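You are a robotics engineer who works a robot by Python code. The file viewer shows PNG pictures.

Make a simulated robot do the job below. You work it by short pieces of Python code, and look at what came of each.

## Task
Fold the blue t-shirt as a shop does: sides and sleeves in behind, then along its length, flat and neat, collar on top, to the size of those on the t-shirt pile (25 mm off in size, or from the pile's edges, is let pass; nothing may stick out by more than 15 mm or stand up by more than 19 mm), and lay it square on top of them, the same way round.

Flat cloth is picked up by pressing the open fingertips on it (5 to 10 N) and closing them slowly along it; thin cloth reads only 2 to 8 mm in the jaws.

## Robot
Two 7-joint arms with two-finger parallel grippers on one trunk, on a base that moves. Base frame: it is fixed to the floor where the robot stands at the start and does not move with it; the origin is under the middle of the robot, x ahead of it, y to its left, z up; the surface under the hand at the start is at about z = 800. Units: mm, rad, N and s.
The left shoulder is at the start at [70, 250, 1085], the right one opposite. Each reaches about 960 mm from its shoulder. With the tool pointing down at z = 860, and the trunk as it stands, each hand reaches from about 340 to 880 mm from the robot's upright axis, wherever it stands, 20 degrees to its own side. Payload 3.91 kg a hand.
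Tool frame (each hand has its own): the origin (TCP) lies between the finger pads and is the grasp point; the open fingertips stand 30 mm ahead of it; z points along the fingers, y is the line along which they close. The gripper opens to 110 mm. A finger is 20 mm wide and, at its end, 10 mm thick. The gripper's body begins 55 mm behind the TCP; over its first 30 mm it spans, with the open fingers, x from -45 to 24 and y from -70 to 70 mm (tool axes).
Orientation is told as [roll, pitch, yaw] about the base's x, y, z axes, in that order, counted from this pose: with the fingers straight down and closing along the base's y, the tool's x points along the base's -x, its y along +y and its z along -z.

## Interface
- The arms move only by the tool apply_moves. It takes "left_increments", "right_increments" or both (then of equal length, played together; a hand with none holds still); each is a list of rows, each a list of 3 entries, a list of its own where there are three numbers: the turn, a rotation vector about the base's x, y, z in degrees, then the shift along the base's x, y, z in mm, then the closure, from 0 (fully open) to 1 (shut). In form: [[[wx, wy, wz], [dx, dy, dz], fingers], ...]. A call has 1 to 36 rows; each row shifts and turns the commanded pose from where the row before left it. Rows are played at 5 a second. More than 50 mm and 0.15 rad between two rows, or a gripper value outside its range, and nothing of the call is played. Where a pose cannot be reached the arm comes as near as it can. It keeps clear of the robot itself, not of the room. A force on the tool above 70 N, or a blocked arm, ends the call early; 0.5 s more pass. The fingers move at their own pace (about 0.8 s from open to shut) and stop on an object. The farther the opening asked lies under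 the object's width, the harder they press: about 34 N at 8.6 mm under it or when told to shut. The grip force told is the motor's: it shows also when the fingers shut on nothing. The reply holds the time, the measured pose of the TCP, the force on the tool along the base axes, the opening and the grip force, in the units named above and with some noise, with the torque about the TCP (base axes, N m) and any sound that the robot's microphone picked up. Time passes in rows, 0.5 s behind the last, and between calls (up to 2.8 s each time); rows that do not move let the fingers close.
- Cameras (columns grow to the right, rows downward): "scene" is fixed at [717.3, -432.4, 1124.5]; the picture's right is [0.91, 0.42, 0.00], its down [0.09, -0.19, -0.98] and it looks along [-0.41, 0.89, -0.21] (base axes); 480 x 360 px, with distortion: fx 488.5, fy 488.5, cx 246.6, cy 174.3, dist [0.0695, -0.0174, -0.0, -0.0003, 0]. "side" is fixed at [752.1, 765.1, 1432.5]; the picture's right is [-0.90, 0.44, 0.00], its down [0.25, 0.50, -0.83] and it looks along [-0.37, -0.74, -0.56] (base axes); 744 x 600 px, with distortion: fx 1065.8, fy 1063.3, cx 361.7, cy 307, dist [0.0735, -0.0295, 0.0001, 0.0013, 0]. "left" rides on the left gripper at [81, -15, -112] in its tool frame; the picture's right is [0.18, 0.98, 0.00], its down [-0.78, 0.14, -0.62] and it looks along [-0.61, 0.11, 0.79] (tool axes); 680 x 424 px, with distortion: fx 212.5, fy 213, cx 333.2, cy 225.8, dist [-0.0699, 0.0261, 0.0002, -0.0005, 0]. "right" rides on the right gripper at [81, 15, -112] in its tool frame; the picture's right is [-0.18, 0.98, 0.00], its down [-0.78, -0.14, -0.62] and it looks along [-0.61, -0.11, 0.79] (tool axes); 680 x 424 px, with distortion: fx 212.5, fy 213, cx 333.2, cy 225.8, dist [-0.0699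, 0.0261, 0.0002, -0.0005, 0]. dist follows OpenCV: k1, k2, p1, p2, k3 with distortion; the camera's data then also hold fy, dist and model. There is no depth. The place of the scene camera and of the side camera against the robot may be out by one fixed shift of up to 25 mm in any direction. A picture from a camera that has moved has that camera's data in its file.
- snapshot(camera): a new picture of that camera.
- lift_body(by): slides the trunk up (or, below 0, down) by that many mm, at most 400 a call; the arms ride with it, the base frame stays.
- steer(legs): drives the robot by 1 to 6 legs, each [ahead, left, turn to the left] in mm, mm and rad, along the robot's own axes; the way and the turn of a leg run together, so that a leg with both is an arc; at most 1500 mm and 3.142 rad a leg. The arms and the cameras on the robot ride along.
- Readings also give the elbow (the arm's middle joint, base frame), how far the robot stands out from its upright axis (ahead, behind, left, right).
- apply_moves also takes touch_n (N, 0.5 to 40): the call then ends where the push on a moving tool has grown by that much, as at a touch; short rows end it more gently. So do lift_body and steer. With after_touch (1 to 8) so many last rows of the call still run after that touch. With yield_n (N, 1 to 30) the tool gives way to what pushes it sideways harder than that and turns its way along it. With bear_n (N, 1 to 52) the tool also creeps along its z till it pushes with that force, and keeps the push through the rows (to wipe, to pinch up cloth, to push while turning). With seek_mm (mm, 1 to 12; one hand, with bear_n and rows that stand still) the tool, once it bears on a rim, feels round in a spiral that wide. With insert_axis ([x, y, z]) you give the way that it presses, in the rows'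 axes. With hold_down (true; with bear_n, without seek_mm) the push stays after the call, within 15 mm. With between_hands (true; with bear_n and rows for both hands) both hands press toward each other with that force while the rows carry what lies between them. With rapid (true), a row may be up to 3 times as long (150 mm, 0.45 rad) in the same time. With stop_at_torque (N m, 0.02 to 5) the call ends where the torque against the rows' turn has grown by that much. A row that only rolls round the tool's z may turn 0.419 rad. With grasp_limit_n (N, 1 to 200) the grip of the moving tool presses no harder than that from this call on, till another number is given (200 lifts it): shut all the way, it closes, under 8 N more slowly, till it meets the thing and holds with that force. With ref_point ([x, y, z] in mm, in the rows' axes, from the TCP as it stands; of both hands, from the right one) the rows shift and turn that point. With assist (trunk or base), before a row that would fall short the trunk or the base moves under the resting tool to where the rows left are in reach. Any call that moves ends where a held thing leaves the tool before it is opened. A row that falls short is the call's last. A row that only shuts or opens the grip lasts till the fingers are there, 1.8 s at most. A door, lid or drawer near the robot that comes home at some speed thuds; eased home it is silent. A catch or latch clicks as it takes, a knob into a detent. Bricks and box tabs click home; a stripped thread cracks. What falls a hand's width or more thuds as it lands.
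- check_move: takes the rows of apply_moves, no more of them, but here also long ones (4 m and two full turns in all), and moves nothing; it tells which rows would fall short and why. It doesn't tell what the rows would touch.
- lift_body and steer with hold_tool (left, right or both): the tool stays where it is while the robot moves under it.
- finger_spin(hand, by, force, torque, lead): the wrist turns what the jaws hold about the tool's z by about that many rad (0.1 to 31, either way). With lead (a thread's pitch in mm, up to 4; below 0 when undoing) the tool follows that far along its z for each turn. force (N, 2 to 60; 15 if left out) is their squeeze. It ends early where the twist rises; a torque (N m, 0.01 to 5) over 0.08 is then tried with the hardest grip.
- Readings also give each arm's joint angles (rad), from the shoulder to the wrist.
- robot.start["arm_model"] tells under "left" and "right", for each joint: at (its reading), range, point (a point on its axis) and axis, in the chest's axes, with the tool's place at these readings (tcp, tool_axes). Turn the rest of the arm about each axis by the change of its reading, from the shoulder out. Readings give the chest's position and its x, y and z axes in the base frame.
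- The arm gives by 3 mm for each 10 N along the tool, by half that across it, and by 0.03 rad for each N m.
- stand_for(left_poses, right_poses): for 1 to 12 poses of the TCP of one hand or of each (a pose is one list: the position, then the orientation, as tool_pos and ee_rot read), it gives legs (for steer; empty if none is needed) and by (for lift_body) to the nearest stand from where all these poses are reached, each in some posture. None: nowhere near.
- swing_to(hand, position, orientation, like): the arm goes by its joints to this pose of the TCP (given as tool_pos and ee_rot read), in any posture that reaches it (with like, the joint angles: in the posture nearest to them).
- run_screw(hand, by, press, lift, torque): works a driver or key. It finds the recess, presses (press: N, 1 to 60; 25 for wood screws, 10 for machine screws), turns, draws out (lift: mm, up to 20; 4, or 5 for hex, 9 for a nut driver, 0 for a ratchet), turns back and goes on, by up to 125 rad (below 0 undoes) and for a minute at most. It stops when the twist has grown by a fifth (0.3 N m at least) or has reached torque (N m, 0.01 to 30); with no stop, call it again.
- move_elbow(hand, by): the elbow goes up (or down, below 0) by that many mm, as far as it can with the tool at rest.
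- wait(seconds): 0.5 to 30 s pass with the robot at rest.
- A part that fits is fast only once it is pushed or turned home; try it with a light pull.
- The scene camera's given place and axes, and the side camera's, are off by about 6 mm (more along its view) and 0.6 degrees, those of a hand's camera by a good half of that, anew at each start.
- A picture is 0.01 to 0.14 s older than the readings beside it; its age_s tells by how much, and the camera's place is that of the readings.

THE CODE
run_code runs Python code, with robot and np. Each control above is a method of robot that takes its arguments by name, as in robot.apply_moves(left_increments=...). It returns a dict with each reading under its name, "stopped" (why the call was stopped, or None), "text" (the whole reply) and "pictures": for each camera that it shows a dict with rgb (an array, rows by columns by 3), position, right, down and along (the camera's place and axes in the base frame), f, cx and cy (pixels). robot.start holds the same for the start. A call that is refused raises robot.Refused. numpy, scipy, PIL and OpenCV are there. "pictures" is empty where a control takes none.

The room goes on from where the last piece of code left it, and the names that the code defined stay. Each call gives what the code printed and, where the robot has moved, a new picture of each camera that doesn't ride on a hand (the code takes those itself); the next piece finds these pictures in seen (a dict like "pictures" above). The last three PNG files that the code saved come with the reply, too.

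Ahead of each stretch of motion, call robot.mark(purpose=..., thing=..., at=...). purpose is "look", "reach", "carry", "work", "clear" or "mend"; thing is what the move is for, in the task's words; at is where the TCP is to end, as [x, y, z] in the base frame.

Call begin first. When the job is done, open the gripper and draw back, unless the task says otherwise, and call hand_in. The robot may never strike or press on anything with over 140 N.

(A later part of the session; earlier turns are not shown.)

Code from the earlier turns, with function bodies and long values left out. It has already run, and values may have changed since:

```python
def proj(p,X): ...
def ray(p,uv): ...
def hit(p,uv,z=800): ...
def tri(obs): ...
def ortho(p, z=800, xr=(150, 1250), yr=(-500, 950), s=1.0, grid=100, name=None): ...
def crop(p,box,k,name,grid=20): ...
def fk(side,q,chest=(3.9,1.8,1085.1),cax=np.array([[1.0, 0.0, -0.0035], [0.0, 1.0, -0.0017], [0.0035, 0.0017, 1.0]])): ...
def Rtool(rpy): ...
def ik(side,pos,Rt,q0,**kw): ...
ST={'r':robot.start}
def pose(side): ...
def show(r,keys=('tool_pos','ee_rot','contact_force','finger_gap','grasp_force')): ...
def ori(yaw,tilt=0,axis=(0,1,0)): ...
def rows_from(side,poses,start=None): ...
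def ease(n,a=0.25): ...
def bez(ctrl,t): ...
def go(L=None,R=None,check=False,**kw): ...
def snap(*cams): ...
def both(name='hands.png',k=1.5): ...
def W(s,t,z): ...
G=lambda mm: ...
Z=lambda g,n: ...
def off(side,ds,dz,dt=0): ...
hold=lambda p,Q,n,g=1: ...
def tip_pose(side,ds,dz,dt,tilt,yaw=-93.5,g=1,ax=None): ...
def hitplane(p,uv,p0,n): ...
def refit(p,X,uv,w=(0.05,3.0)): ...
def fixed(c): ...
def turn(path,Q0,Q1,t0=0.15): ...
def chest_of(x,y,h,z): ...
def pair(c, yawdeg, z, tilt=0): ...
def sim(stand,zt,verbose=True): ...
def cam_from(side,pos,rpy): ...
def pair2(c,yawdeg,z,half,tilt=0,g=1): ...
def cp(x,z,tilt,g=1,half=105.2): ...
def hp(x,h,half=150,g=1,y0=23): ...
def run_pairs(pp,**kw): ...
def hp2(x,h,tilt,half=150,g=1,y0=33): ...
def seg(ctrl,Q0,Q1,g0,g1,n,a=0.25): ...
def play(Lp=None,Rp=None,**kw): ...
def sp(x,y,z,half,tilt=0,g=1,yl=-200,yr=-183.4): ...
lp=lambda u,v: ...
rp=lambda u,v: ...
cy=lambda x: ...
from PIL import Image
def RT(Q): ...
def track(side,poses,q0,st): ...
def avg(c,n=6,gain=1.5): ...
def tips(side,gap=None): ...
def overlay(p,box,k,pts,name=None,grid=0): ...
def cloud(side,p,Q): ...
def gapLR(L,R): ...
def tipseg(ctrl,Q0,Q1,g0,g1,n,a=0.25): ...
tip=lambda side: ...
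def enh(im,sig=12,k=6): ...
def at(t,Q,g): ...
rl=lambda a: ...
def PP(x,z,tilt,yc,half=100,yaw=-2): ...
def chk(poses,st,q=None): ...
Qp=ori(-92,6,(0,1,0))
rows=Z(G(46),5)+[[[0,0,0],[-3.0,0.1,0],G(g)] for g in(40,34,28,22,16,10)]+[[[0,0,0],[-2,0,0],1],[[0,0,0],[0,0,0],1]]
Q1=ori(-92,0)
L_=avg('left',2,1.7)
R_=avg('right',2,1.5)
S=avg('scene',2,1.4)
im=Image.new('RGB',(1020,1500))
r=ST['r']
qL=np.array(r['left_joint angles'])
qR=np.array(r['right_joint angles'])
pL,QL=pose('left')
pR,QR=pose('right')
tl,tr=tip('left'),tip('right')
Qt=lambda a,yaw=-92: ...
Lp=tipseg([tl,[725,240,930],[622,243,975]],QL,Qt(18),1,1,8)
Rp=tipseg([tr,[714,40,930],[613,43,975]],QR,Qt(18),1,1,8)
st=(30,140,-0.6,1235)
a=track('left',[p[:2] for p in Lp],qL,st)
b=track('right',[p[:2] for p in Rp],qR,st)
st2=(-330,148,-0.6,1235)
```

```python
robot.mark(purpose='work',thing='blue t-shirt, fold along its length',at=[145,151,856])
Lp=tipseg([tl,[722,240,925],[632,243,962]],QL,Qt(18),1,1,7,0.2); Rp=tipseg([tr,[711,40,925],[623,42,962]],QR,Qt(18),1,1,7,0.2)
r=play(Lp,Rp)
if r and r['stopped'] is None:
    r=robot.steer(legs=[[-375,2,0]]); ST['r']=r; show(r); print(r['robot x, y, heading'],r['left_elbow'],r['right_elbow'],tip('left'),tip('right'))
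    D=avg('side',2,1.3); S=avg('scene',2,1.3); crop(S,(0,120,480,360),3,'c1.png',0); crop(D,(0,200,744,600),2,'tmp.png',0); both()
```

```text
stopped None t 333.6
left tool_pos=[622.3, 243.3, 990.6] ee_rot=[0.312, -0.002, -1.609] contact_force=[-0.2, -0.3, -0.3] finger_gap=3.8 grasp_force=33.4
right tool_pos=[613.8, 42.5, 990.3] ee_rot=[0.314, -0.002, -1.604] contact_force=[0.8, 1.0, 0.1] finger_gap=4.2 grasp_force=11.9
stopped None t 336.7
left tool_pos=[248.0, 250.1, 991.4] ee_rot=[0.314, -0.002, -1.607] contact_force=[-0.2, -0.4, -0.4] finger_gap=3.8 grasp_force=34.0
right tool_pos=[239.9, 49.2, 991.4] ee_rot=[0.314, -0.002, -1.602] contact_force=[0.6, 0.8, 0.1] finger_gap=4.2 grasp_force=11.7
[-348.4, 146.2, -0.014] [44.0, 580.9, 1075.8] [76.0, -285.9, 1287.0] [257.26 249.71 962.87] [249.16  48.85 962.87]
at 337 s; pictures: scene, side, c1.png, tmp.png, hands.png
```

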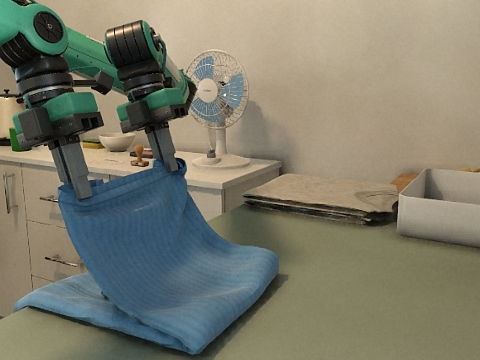

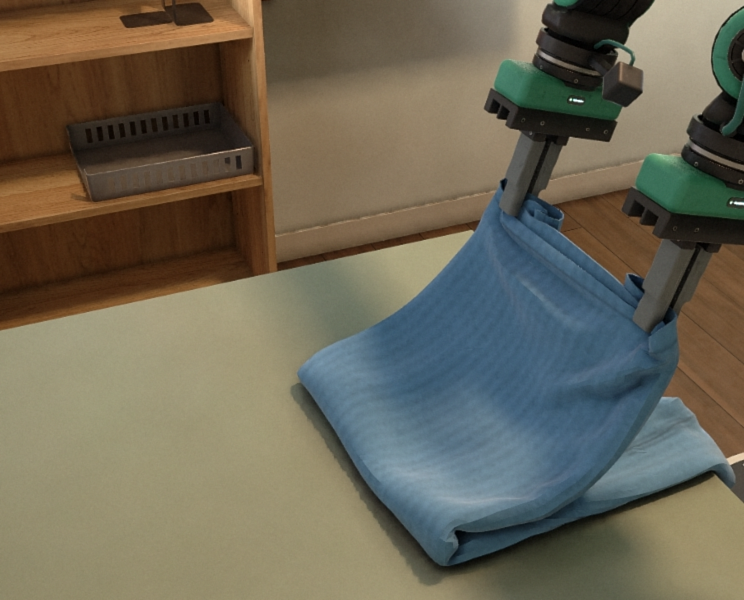

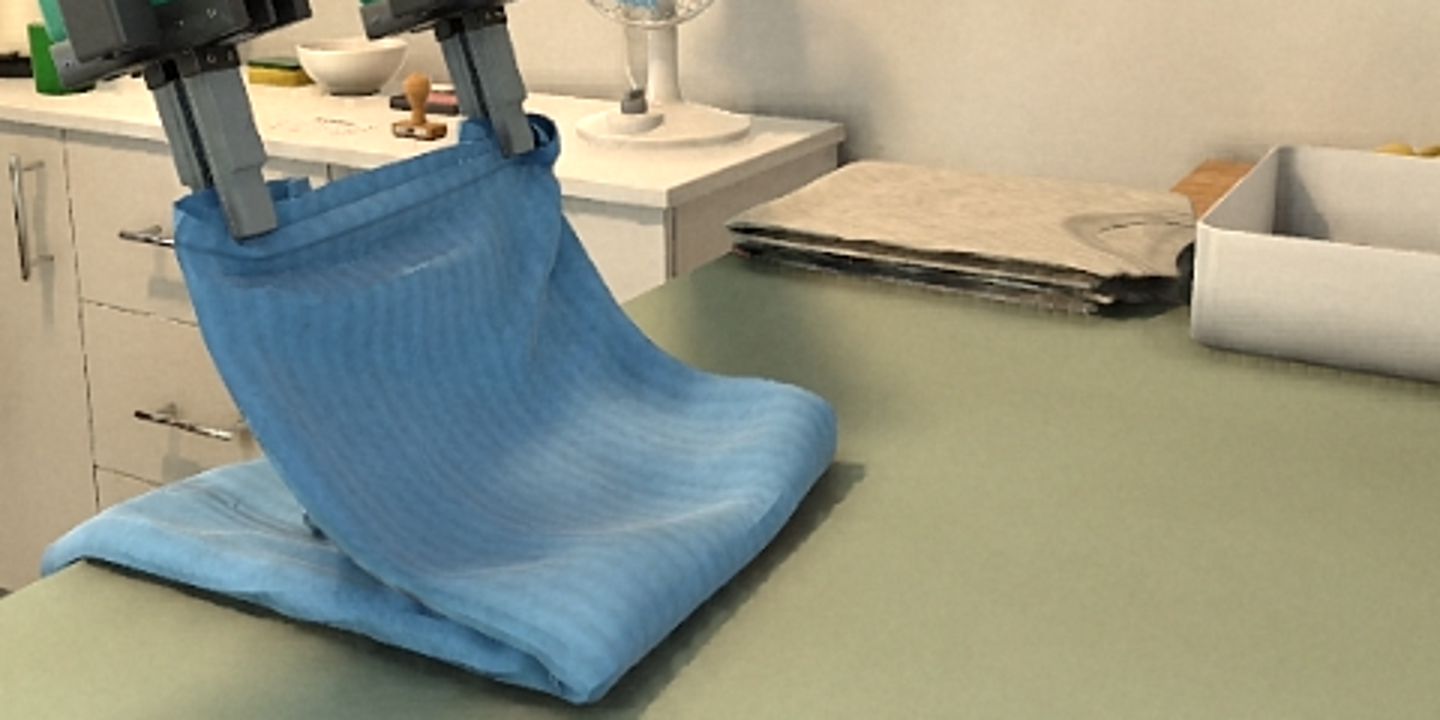

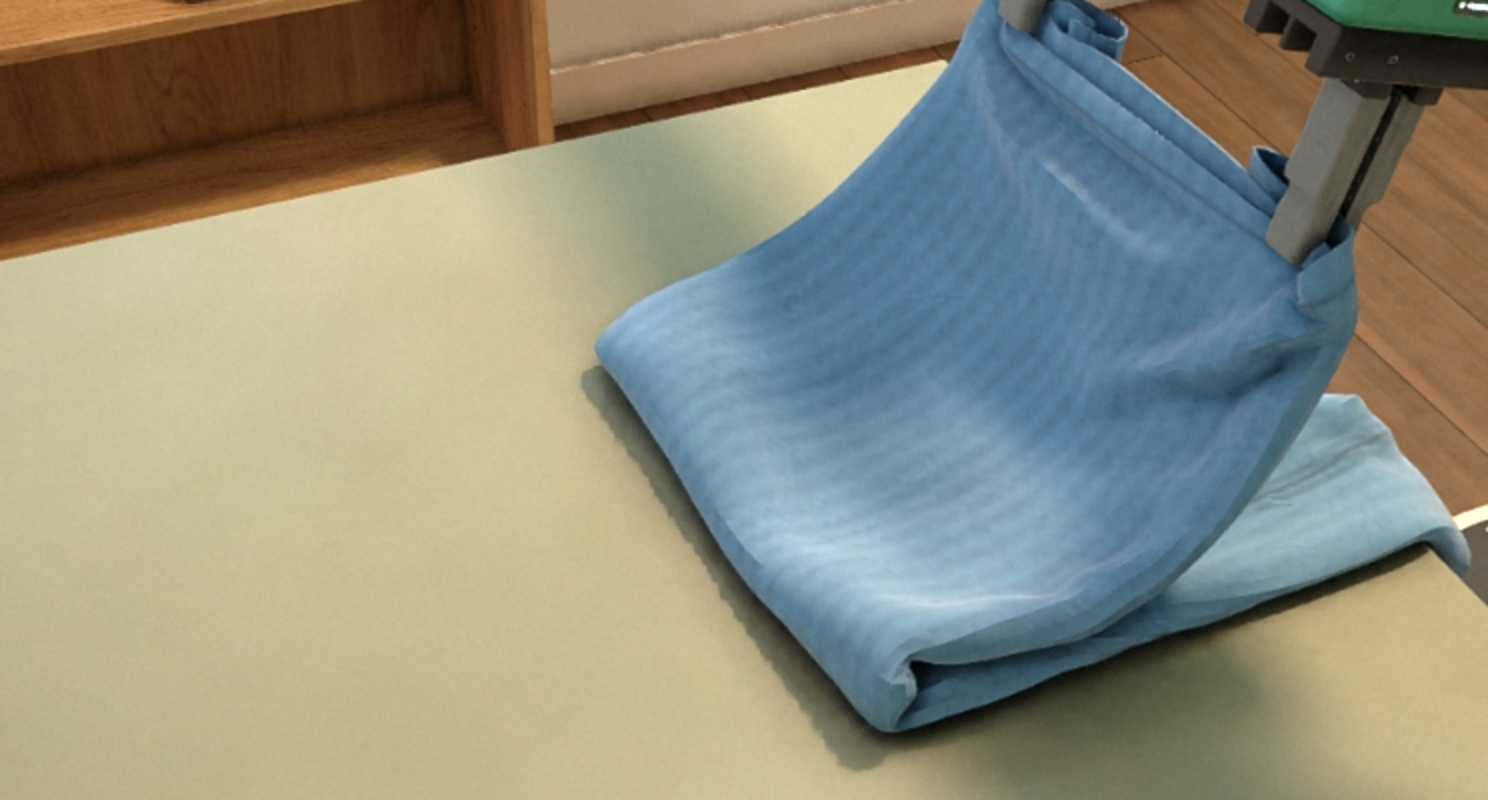

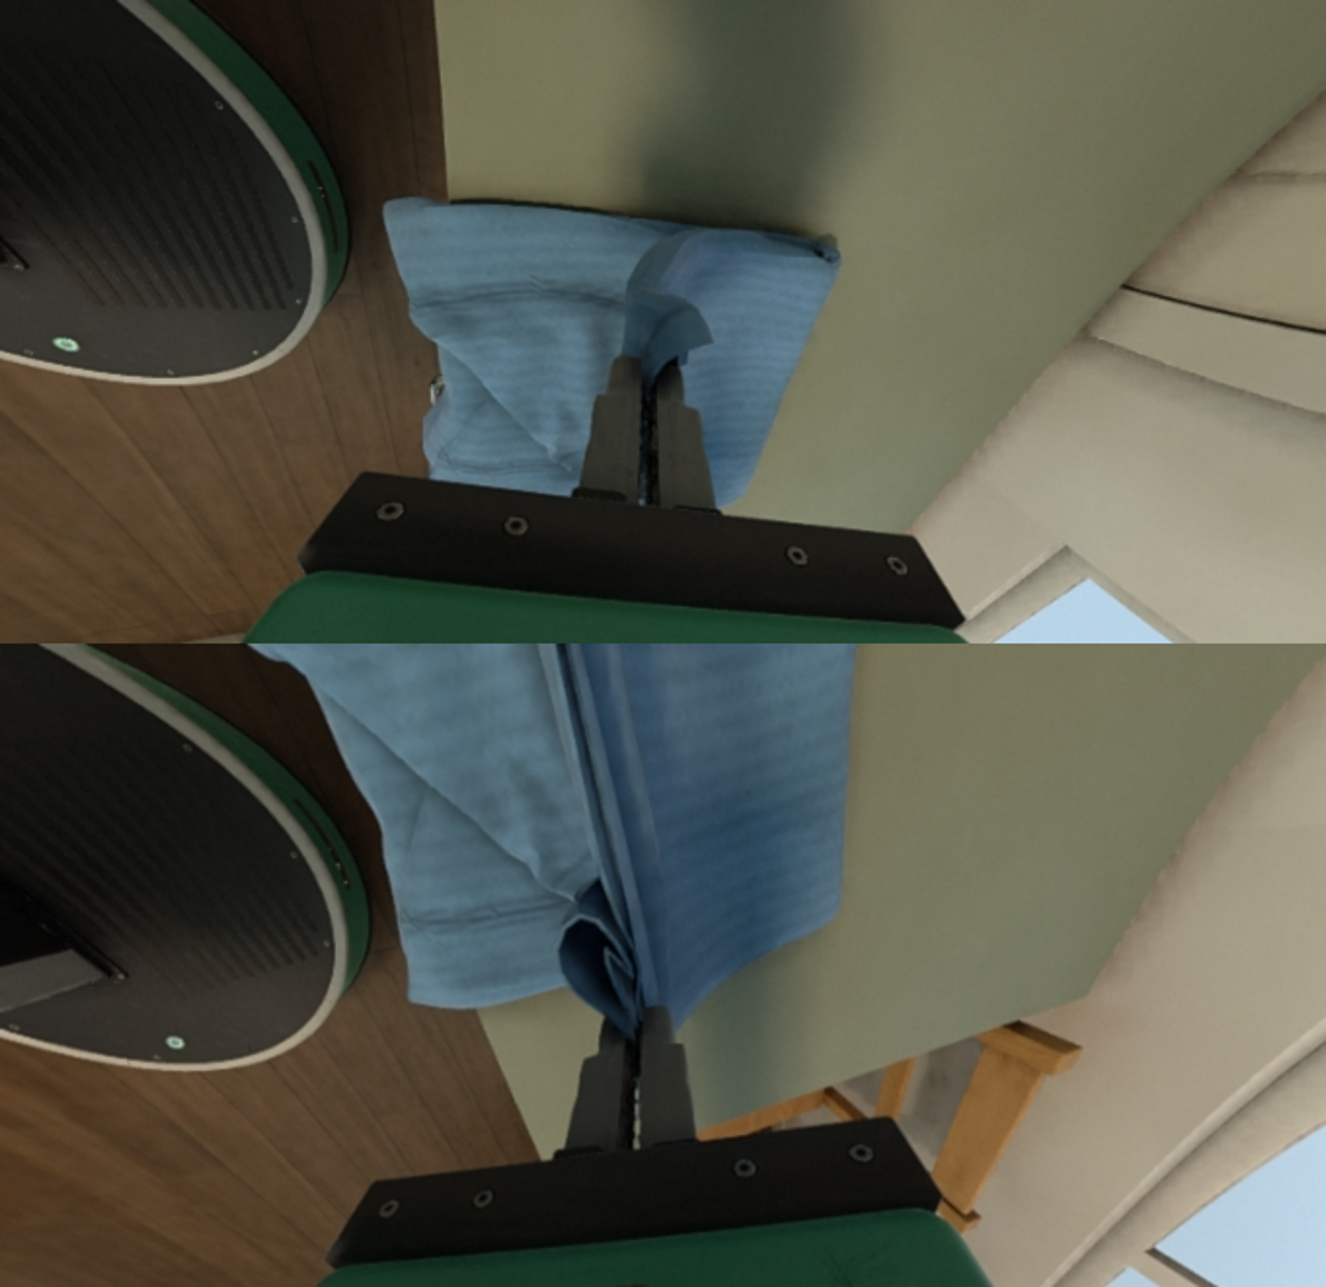

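```python
np.set_printoptions(precision=1,suppress=True)
print('right corner',tri([(D,(298.5,374)),(S,(199,351))]))
print('left corner',tri([(D,(444,562)),(S,(278.5,266))]), hit(D,(446,565.5),805))
L_=avg('left',3,1.5); R_=avg('right',3,1.3)
a=ortho(D,815,(90,520),(-50,340),1.8,20); b=ortho(L_,812,(90,520),(-50,340),1.8,20); c=ortho(R_,812,(90,520),(-50,340),1.8,20)
im=Image.new('RGB',(a.width*3,a.height)); im.paste(a,(0,0)); im.paste(b,(a.width,0)); im.paste(c,(2*a.width,0)); im.save('o1.png')
```

```text
right corner (array([454.4,   1.3, 814. ]), [np.float64(0.3476124105640576), np.float64(0.3476124105640606)])
left corner (array([451.2, 267. , 815.8]), [np.float64(0.10485088953944312), np.float64(0.10485088953944767)]) [446.2 262.5 805. ]
at 337 s; pictures: none, as the robot has not moved
```

View o1.png

```text
The path o1.png is not an absolute path, it should start with `/`. Maybe you meant /o1.png?
```

```python
Image.open('o1.png').resize((1755,645)).save('o2.png')
```

```text
at 337 s; pictures: o2.png
```

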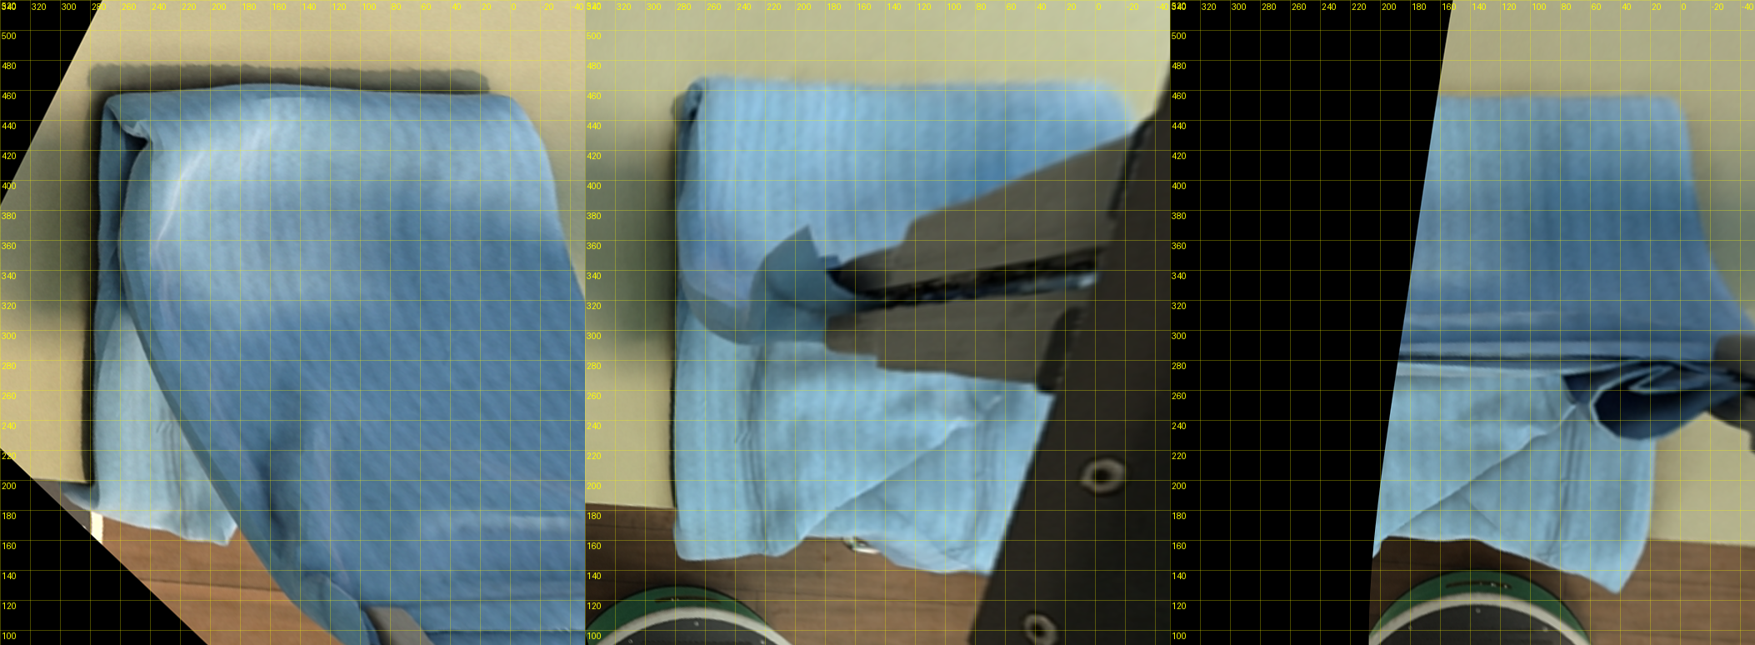

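```python
pL,QL=pose('left'); pR,QR=pose('right'); tl,tr=tip('left'),tip('right')
Lp=tipseg([tl,[187,251,900],[167,251,832]],QL,Qt(38),1,1,8); Rp=tipseg([tr,[180,50,900],[160,50,832]],QR,Qt(38),1,1,8)
r=play(Lp,Rp)
if r:
    print(r['left_joint angles'],r['right_joint angles'],r['left_elbow'],r['right_elbow'])
    D=avg('side',3,1.3); S=avg('scene',3,1.3); crop(S,(0,180,320,360),4,'c1.png',0); crop(D,(260,220,744,600),3,'tmp.png',0); both()
```

```text
stopped None t 339.0
left tool_pos=[149.1, 251.7, 854.9] ee_rot=[0.66, 0.002, -1.607] contact_force=[-0.4, -0.3, -0.6] finger_gap=3.8 grasp_force=34.2
right tool_pos=[142.2, 51.2, 855.4] ee_rot=[0.66, 0.002, -1.604] contact_force=[0.8, 0.8, 0.5] finger_gap=4.2 grasp_force=10.9
[0.763, 0.653, -1.384, 2.152, 0.213, -1.51, -0.183] [1.459, 0.445, -2.161, 2.133, -2.683, 1.368, 0.503] [-40.1, 619.0, 997.1] [84.9, -266.8, 1181.0]
at 339 s; pictures: scene, side, c1.png, tmp.png, hands.png
```

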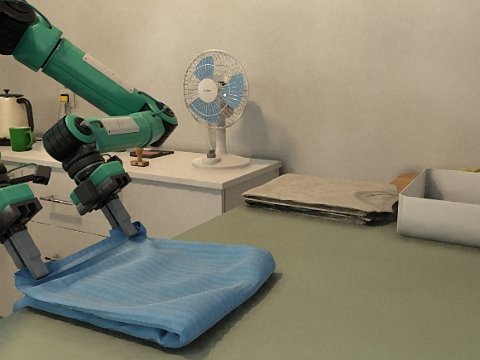

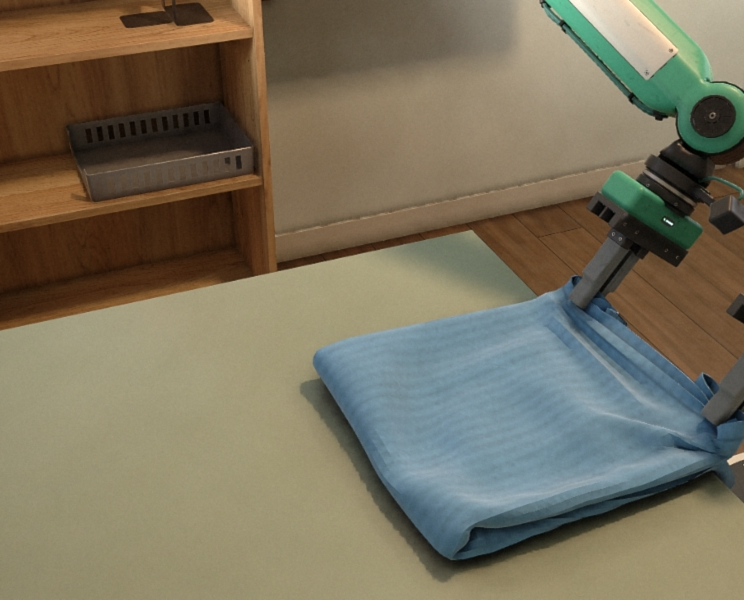

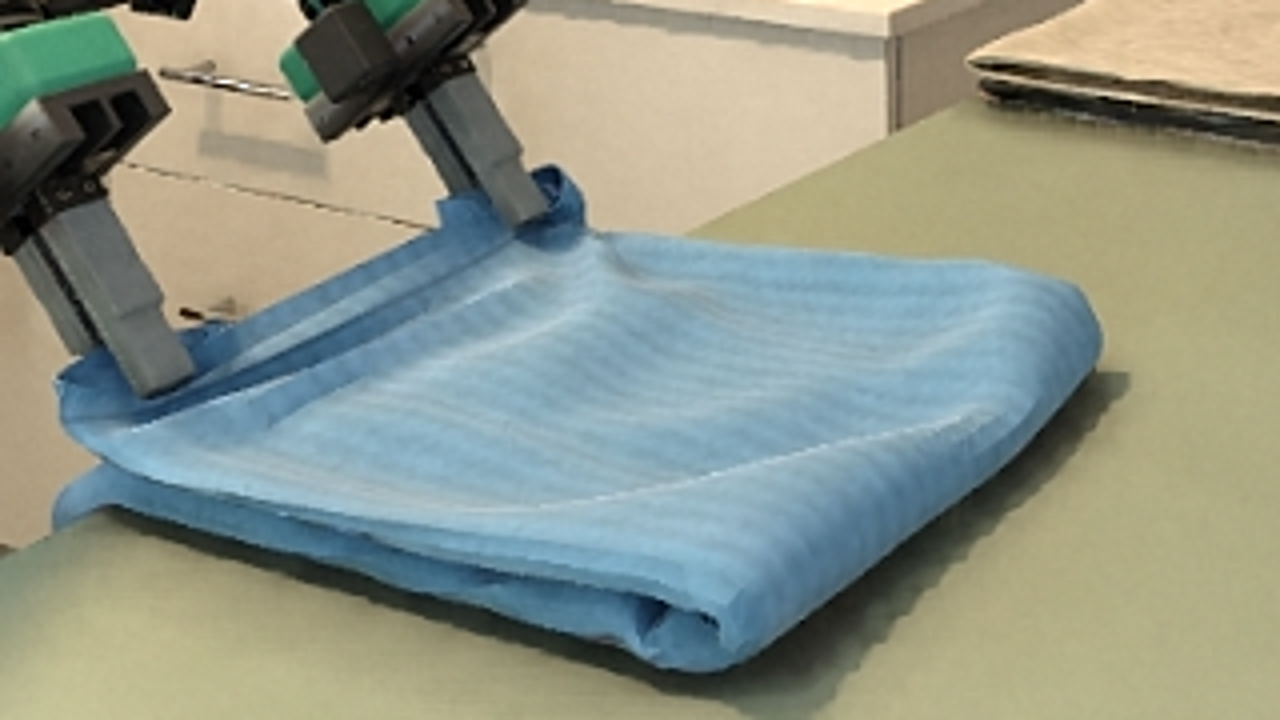

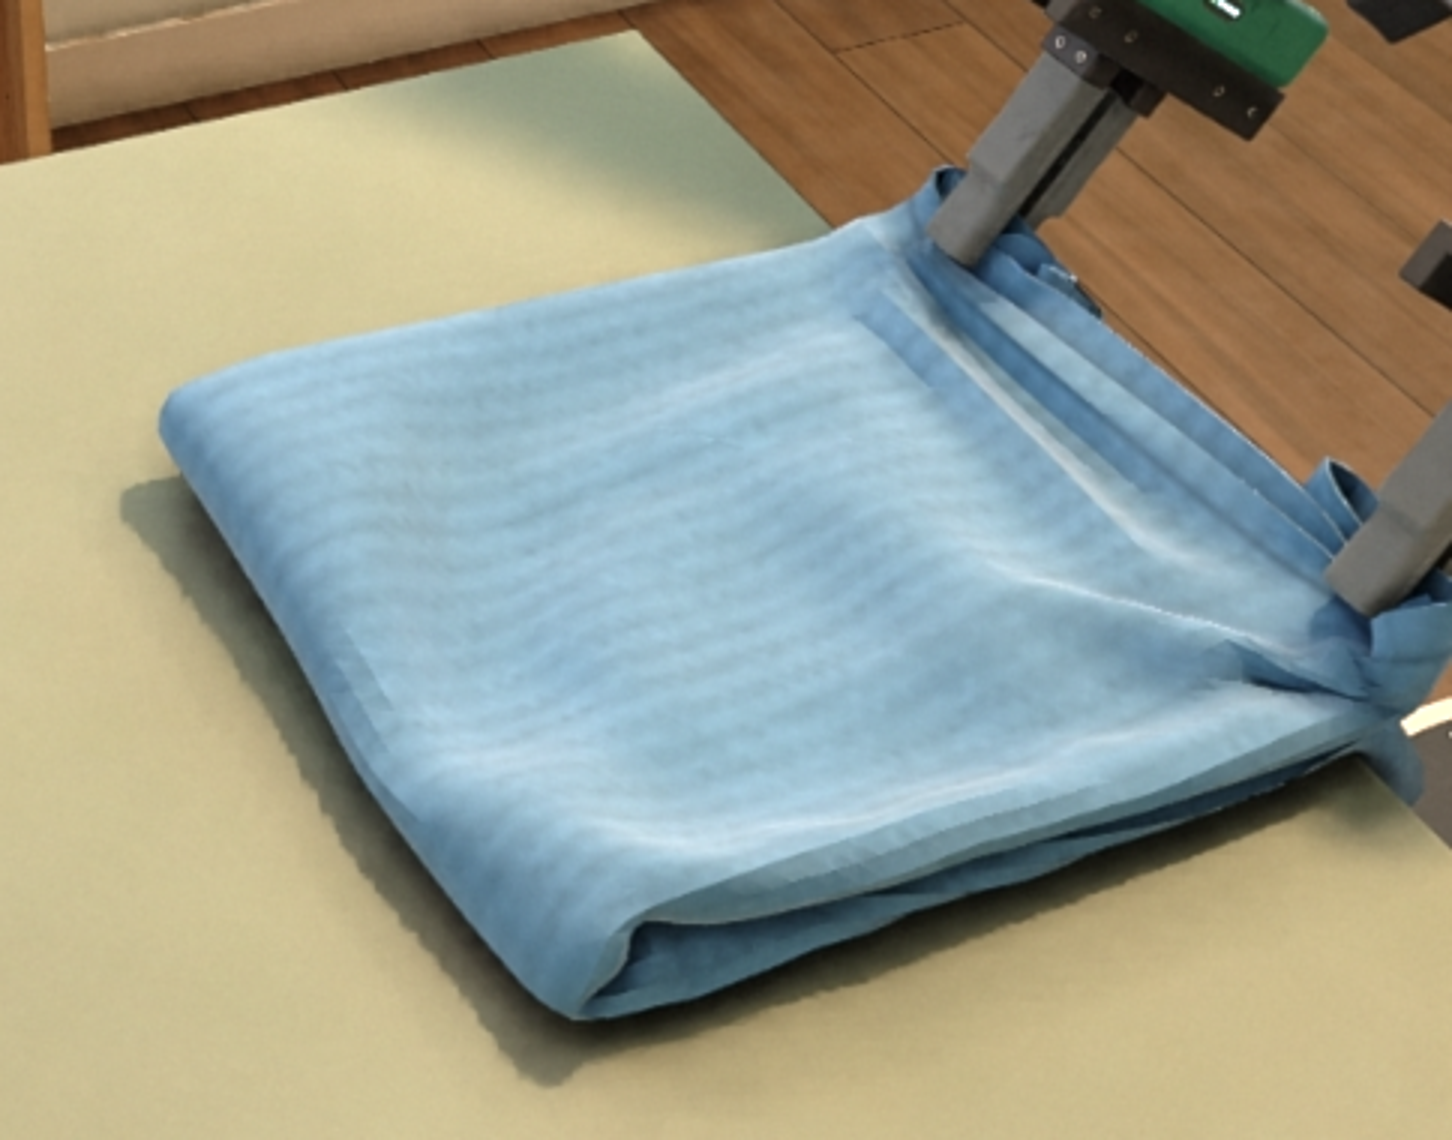

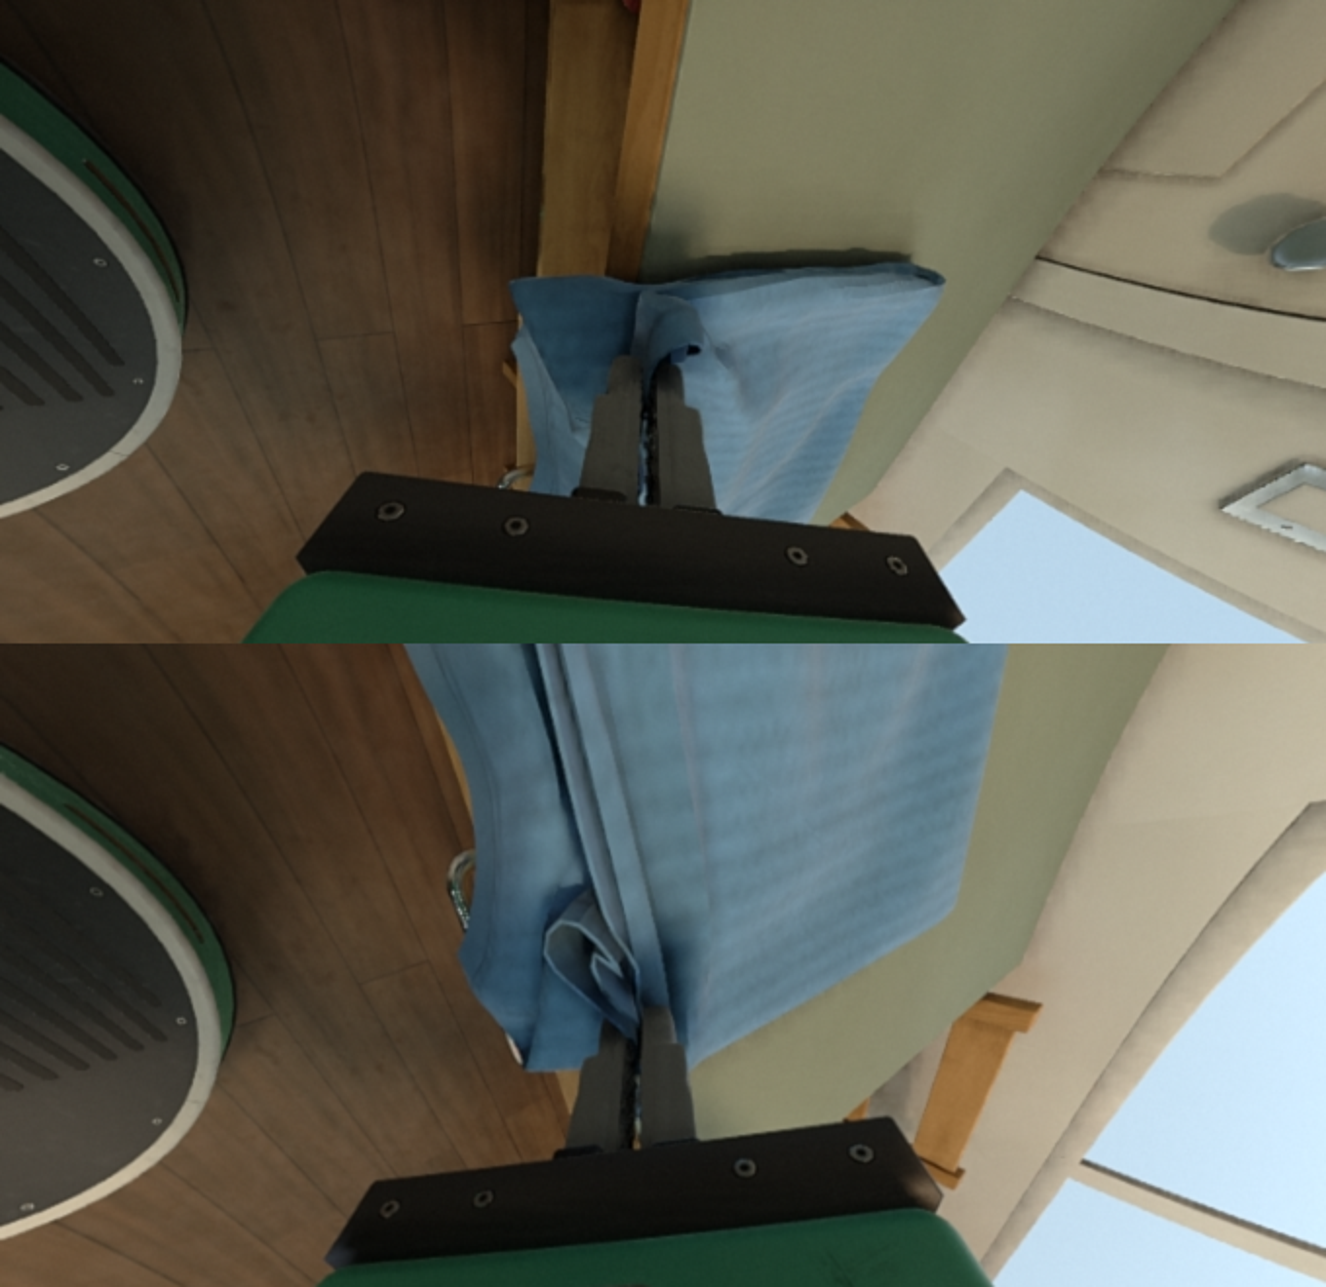

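```python
L_=avg('left',6,1.7); R_=avg('right',6,1.5); LA,RA=dict(L_),dict(R_)
crop(L_,(230,100,400,270),6,'c1.png',10); crop(R_,(190,0,370,240),6,'c2.png',10)
a=crop(D,(420,490,520,580),7,'tmp.png',10); b=crop(D,(300,320,400,400),7,'tmp.png',10); c=crop(S,(130,290,230,360),7,'tmp.png',10); d=crop(S,(200,230,300,300),7,'tmp.png',10)
im=Image.new('RGB',(1400,1130)); im.paste(a,(0,0)); im.paste(b,(700,0)); im.paste(d,(0,640)); im.paste(c,(700,640)); im.save('tmp.png')
```

```text
at 339 s; pictures: c1.png, c2.png, tmp.png
```

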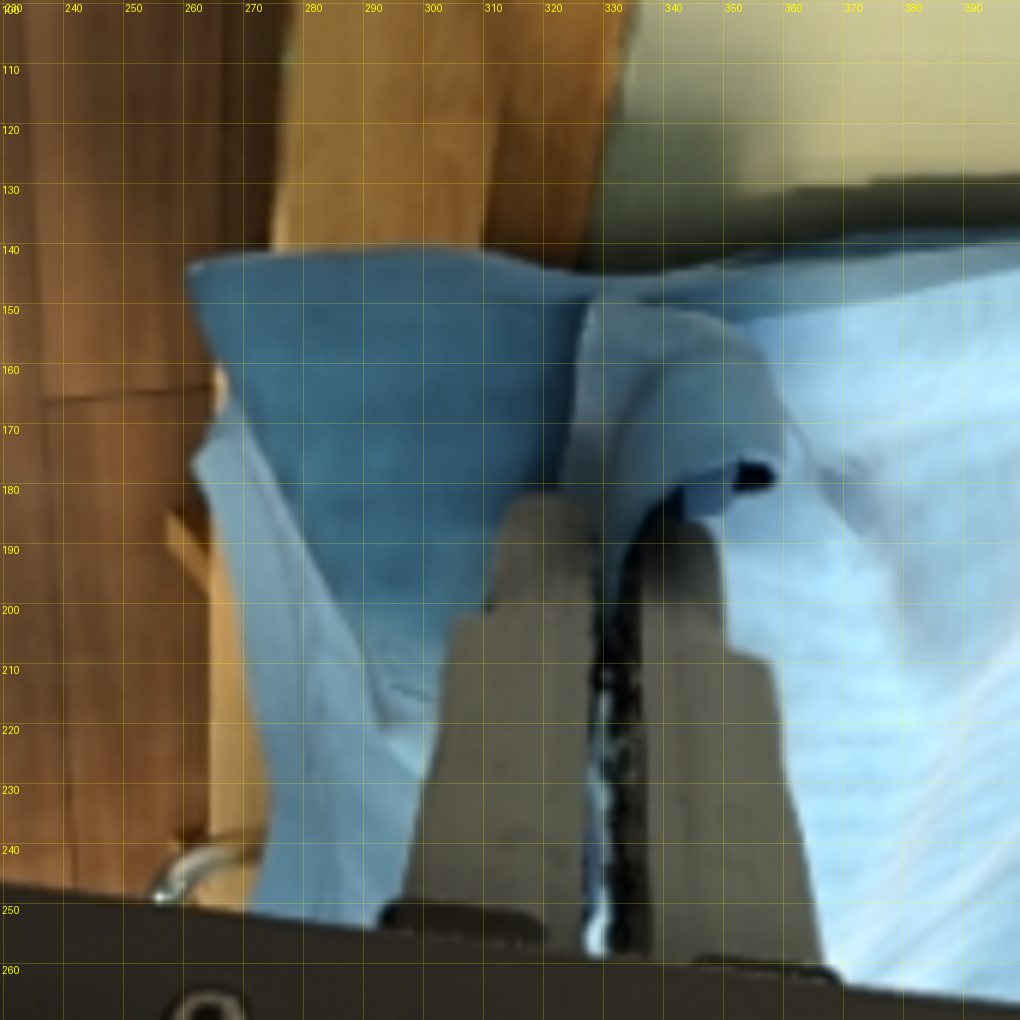

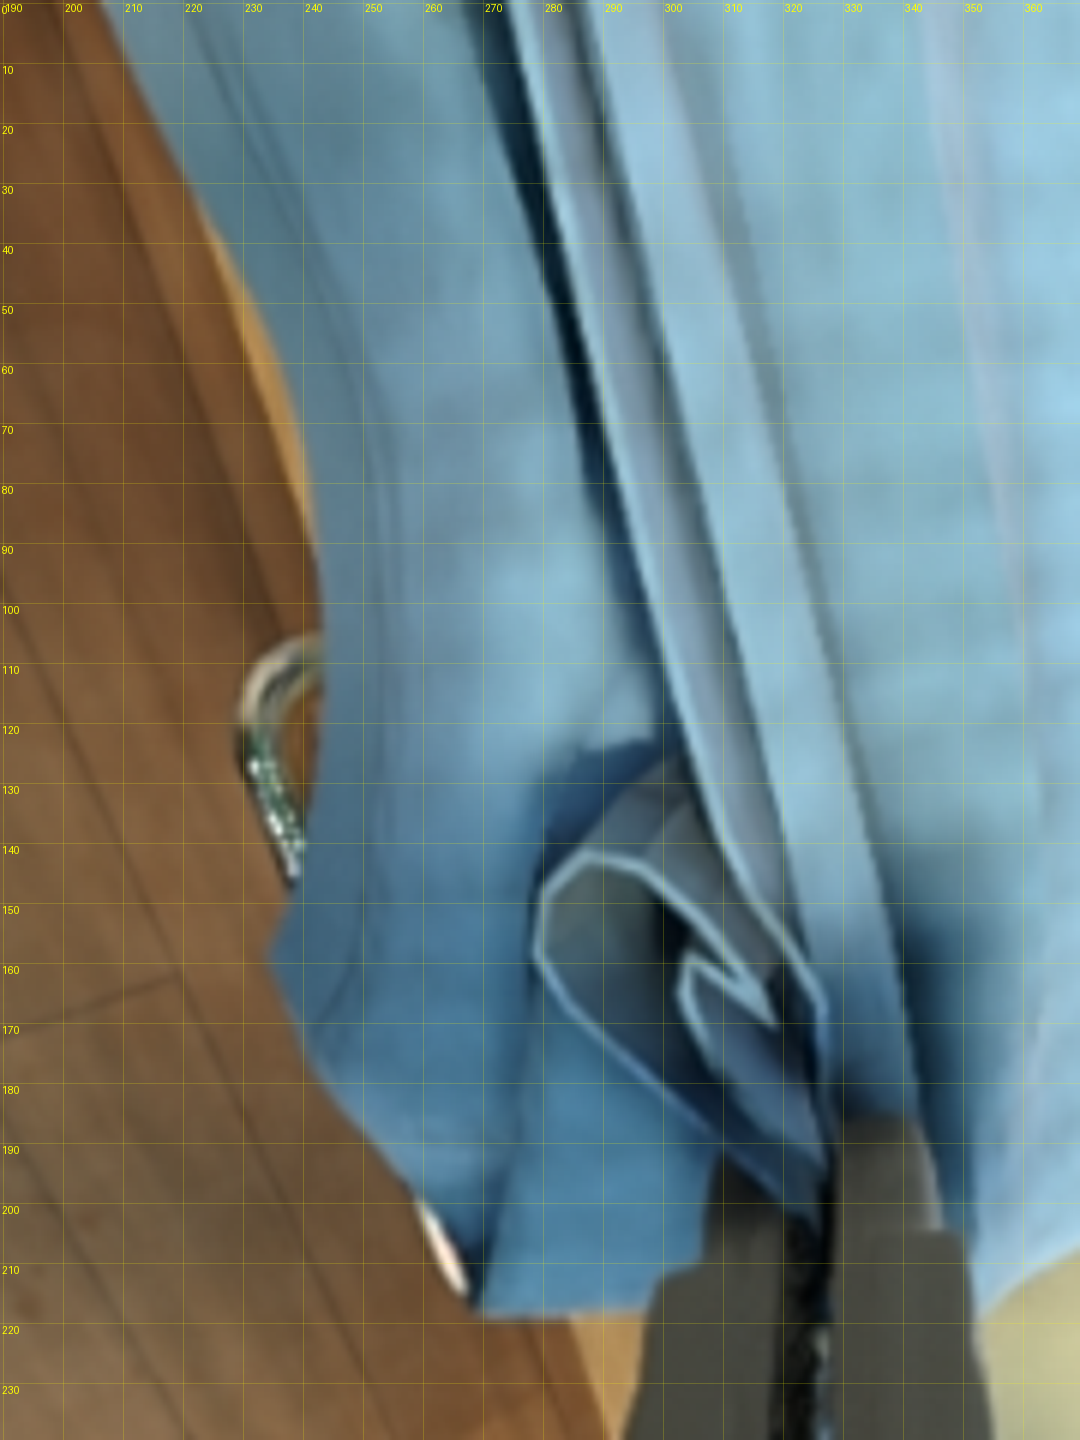

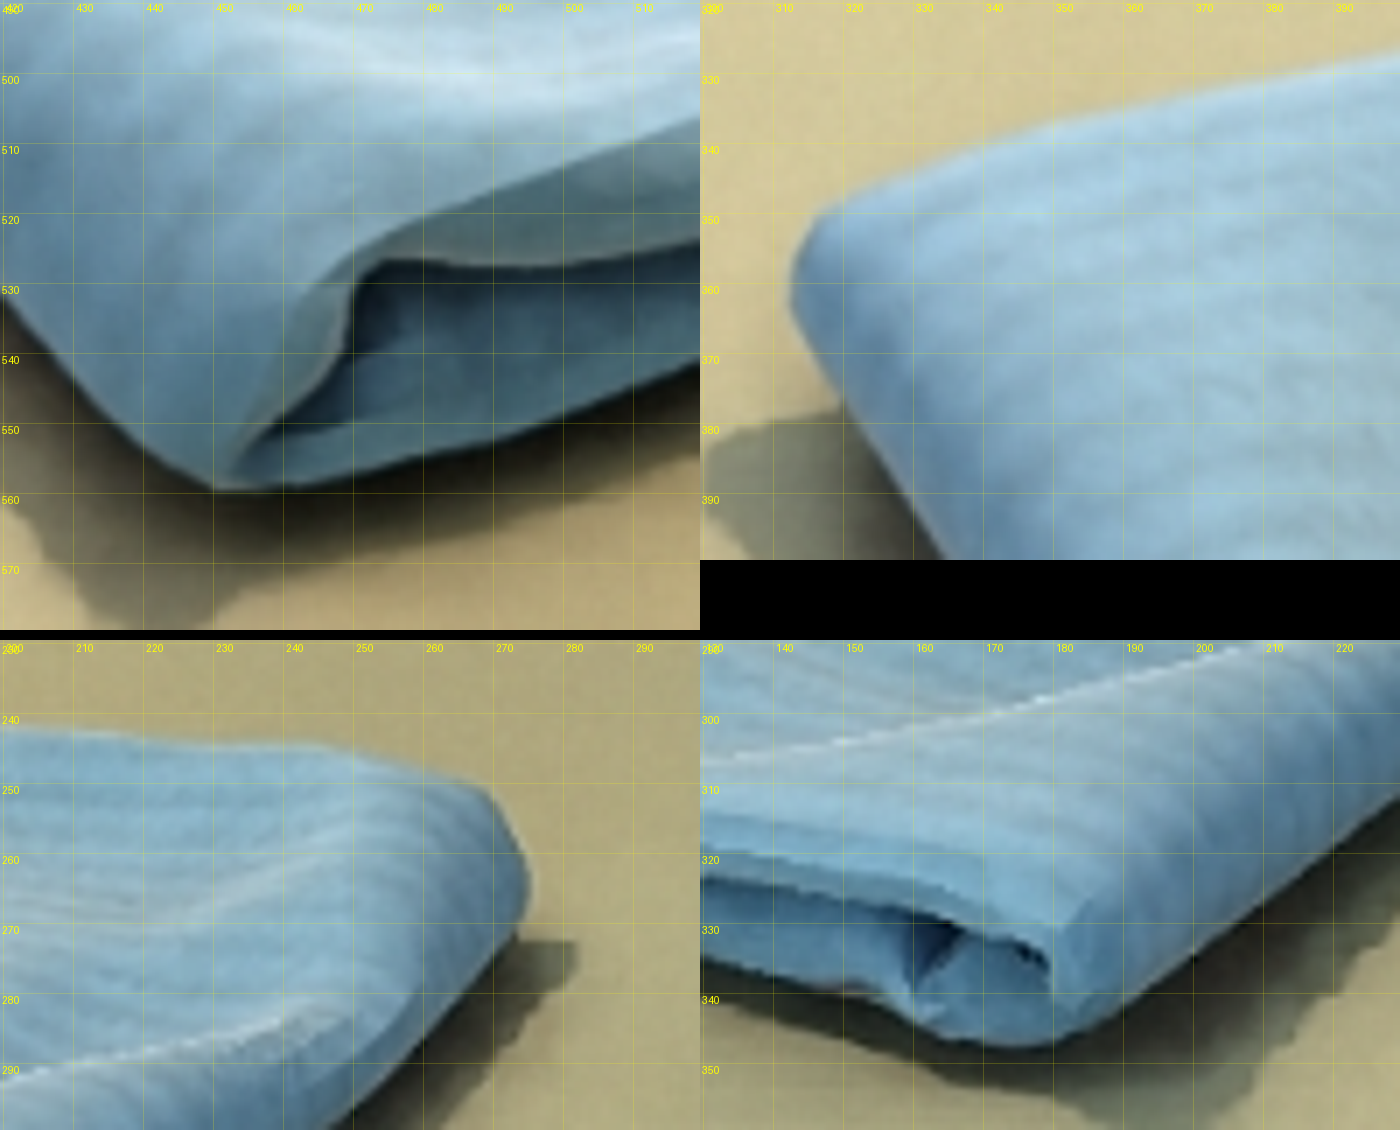

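```python
print('R roll top',tri([(D,(317,350)),(S,(181,330))]))
print('R roll outer',tri([(D,(312.5,362)),(S,(184,341))]))
print('L roll top',tri([(D,(462,529)),(S,(268,250.5))]))
print('L roll outer',tri([(D,(450,557)),(S,(273.5,266))]))
print('L shoulder corner',tri([(L_,(261,144)),(D,(733,487))]))
print('R shoulder corner',tri([(R_,(269,218)),(S,(14,311))]))
for y in(70,80,90): print('R collar tip',hitplane(R_,(234.5,159),np.array([0,y,0]),np.array([0,1.,0])))
for y in(220,230,240): print('L collar tip',hitplane(L_,(261.5,177),np.array([0,y,0]),np.array([0,1.,0])))
print('table edge',hit(L_,(331,120),802),hit(L_,(327,140),802),hit(R_,(292,238),802))
e=hit(L_,(331,120),802)
for uv in[(311.5,120),(276.5,120)]: print(hitplane(L_,uv,e,np.array([1,-0.06,0])))
print(L_['position'],R_['position'])
print('handle',tri([(L_,(256,249)),(R_,(230.5,120))]))
crop(L_,(100,0,480,280),3,'tmp.png',0)
```

```text
R roll top (array([432.9,  -0.3, 835.3]), [np.float64(0.8766339627413378), np.float64(0.8766339627414419)])
R roll outer (array([437.3,  -0.9, 822.5]), [np.float64(1.282791851727988), np.float64(1.2827918517279073)])
L roll top (array([434.2, 263.7, 840.8]), [np.float64(0.6633892621541536), np.float64(0.6633892621542475)])
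L roll outer (array([443.8, 264.2, 815.4]), [np.float64(0.4996858328132289), np.float64(0.4996858328132845)])
L shoulder corner (array([143.1, 264. , 756.9]), [np.float64(3.4168722369719795), np.float64(3.416872236971954)])
R shoulder corner (array([119.6,  31.7, 780. ]), [np.float64(1.1256543489851447), np.float64(1.1256543489850872)])
R collar tip [127.5  70.  700.2]
R collar tip [121.3  80.  739.9]
R collar tip [115.   90.  779.7]
L collar tip [152.1 220.  727.2]
L collar tip [145.1 230.  745.2]
L collar tip [138.1 240.  763.1]
table edge [178. 298. 802.] [176.8 283.3 802. ] [125.5  13.8 802. ]
[177.6 291.3 777.2]
[176.6 274.8 714.2]
[ 71.8 335.  933.6] [ 87.7 133.7 953.5]
handle (array([137.9, 109.1, 722.2]), [np.float64(1.1601334634553044), np.float64(1.160133463455309)])
at 339 s; pictures: tmp.png
```

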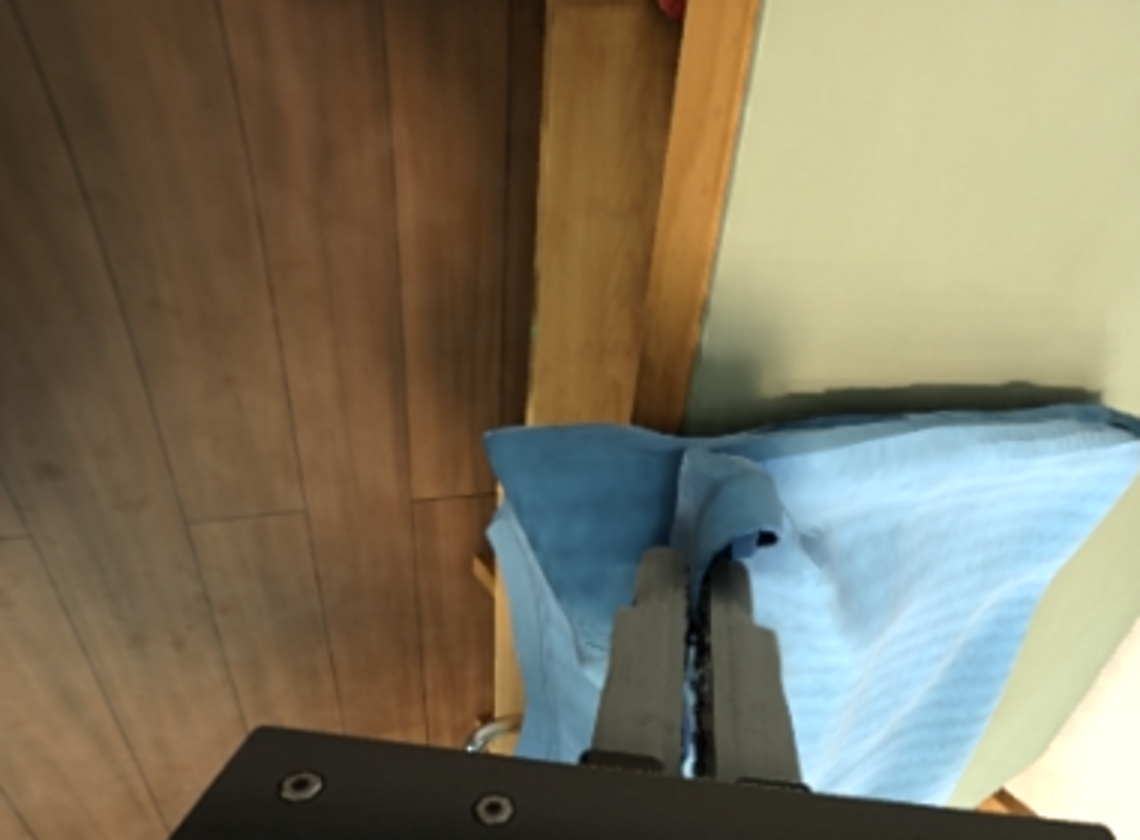

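```python
np.set_printoptions(precision=2,suppress=True)
r=ST['r']; qL=np.array(r['left_joint angles']); qR=np.array(r['right_joint angles'])
ax=np.array([0.045,1,0])
QS=lambda pit,yaw:ori(yaw,-pit,ax)
qRf=np.array([0.7,0.66,-1.5,2.1,-0.5,-1.45,0.0])
def info(side,poses,q,st):
    t=track(side,[p[:2] for p in poses],q,st); return t
for st in [(-348,146,-0.8,1235),(-430,146,-0.8,1235),(-348,146,-0.8,1300)]:
  for pit in(90,100,110):
    Lq=[at([120,251,826],QS(45,-92.5),0),at([80,256,800],QS(pit,-92.5),0),at([170,254,795],QS(pit,-92.5),0)]
    Rq=[at([70,48,815],QS(pit,87.5),0),at([160,46,810],QS(pit,87.5),0)]
    a=info('left',Lq,qL,st); b=info('right',Rq,qRf,st)
    print(st,pit,a[:2],a[2][1],fk('left',a[2][1],**chest_of(*st))[2][3].round(0),b[:2],b[2][0],fk('right',b[2][0],**chest_of(*st))[2][3].round(0))
```

```text
(-348, 146, -0.8, 1235) 90 (np.float64(0.0), np.float64(0.28)) [ 0.54  0.61 -1.87  1.92 -1.15 -1.66  0.35] [-100.  605.  944.] (np.float64(0.0), np.float64(0.31)) [ 0.47  0.54 -1.78  1.94 -1.17 -1.7   0.23] [-127. -297.  919.]
(-348, 146, -0.8, 1235) 100 (np.float64(0.0), np.float64(0.25)) [ 0.57  0.56 -1.94  1.8  -1.28 -1.76  0.43] [-88. 587. 939.] (np.float64(0.0), np.float64(0.25)) [ 0.48  0.51 -1.83  1.82 -1.32 -1.76  0.31] [-120. -285.  915.]
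(-348, 146, -0.8, 1235) 110 (np.float64(0.0), np.float64(0.13)) [ 0.6   0.5  -2.01  1.67 -1.39 -1.87  0.49] [-76. 567. 935.] (np.float64(0.0), np.float64(0.16)) [ 0.5   0.46 -1.88  1.69 -1.44 -1.84  0.37] [-110. -270.  912.]
(-430, 146, -0.8, 1235) 90 (np.float64(0.0), np.float64(0.45)) [ 0.62  0.6  -1.77  1.83 -1.05 -1.51  0.39] [-158.  601.  957.] (np.float64(0.0), np.float64(0.44)) [ 0.57  0.53 -1.7   1.84 -1.05 -1.57  0.28] [-176. -292.  934.]
(-430, 146, -0.8, 1235) 100 (np.float64(0.0), np.float64(0.38)) [ 0.65  0.55 -1.86  1.7  -1.19 -1.62  0.5 ] [-144.  582.  954.] (np.float64(0.0), np.float64(0.37)) [ 0.58  0.49 -1.76  1.72 -1.2  -1.64  0.37] [-169. -279.  930.]
(-430, 146, -0.8, 1235) 110 (np.float64(0.0), np.float64(0.25)) [ 0.68  0.48 -1.95  1.56 -1.28 -1.75  0.59] [-130.  559.  950.] (np.float64(0.0), np.float64(0.27)) [ 0.6   0.44 -1.82  1.59 -1.33 -1.74  0.46] [-159. -262.  927.]
(-348, 146, -0.8, 1300) 90 (np.float64(0.0), np.float64(0.38)) [ 0.49  0.55 -1.88  1.72 -1.18 -1.63  0.49] [-111.  583.  989.] (np.float64(0.0), np.float64(0.33)) [ 0.44  0.49 -1.81  1.73 -1.18 -1.68  0.38] [-132. -278.  971.]
(-348, 146, -0.8, 1300) 100 (np.float64(0.0), np.float64(0.26)) [ 0.51  0.49 -1.95  1.58 -1.28 -1.75  0.57] [-101.  562.  982.] (np.float64(0.0), np.float64(0.24)) [ 0.46  0.44 -1.87  1.6  -1.3  -1.77  0.46] [-124. -260.  965.]
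(-348, 146, -0.8, 1300) 110 (np.float64(0.0), np.float64(0.13)) [ 0.53  0.42 -2.01  1.43 -1.36 -1.88  0.64] [-91. 536. 975.] (np.float64(0.0), np.float64(0.13)) [ 0.47  0.38 -1.91  1.46 -1.4  -1.87  0.53] [-116. -240.  961.]
at 339 s; pictures: none, as the robot has not moved
```

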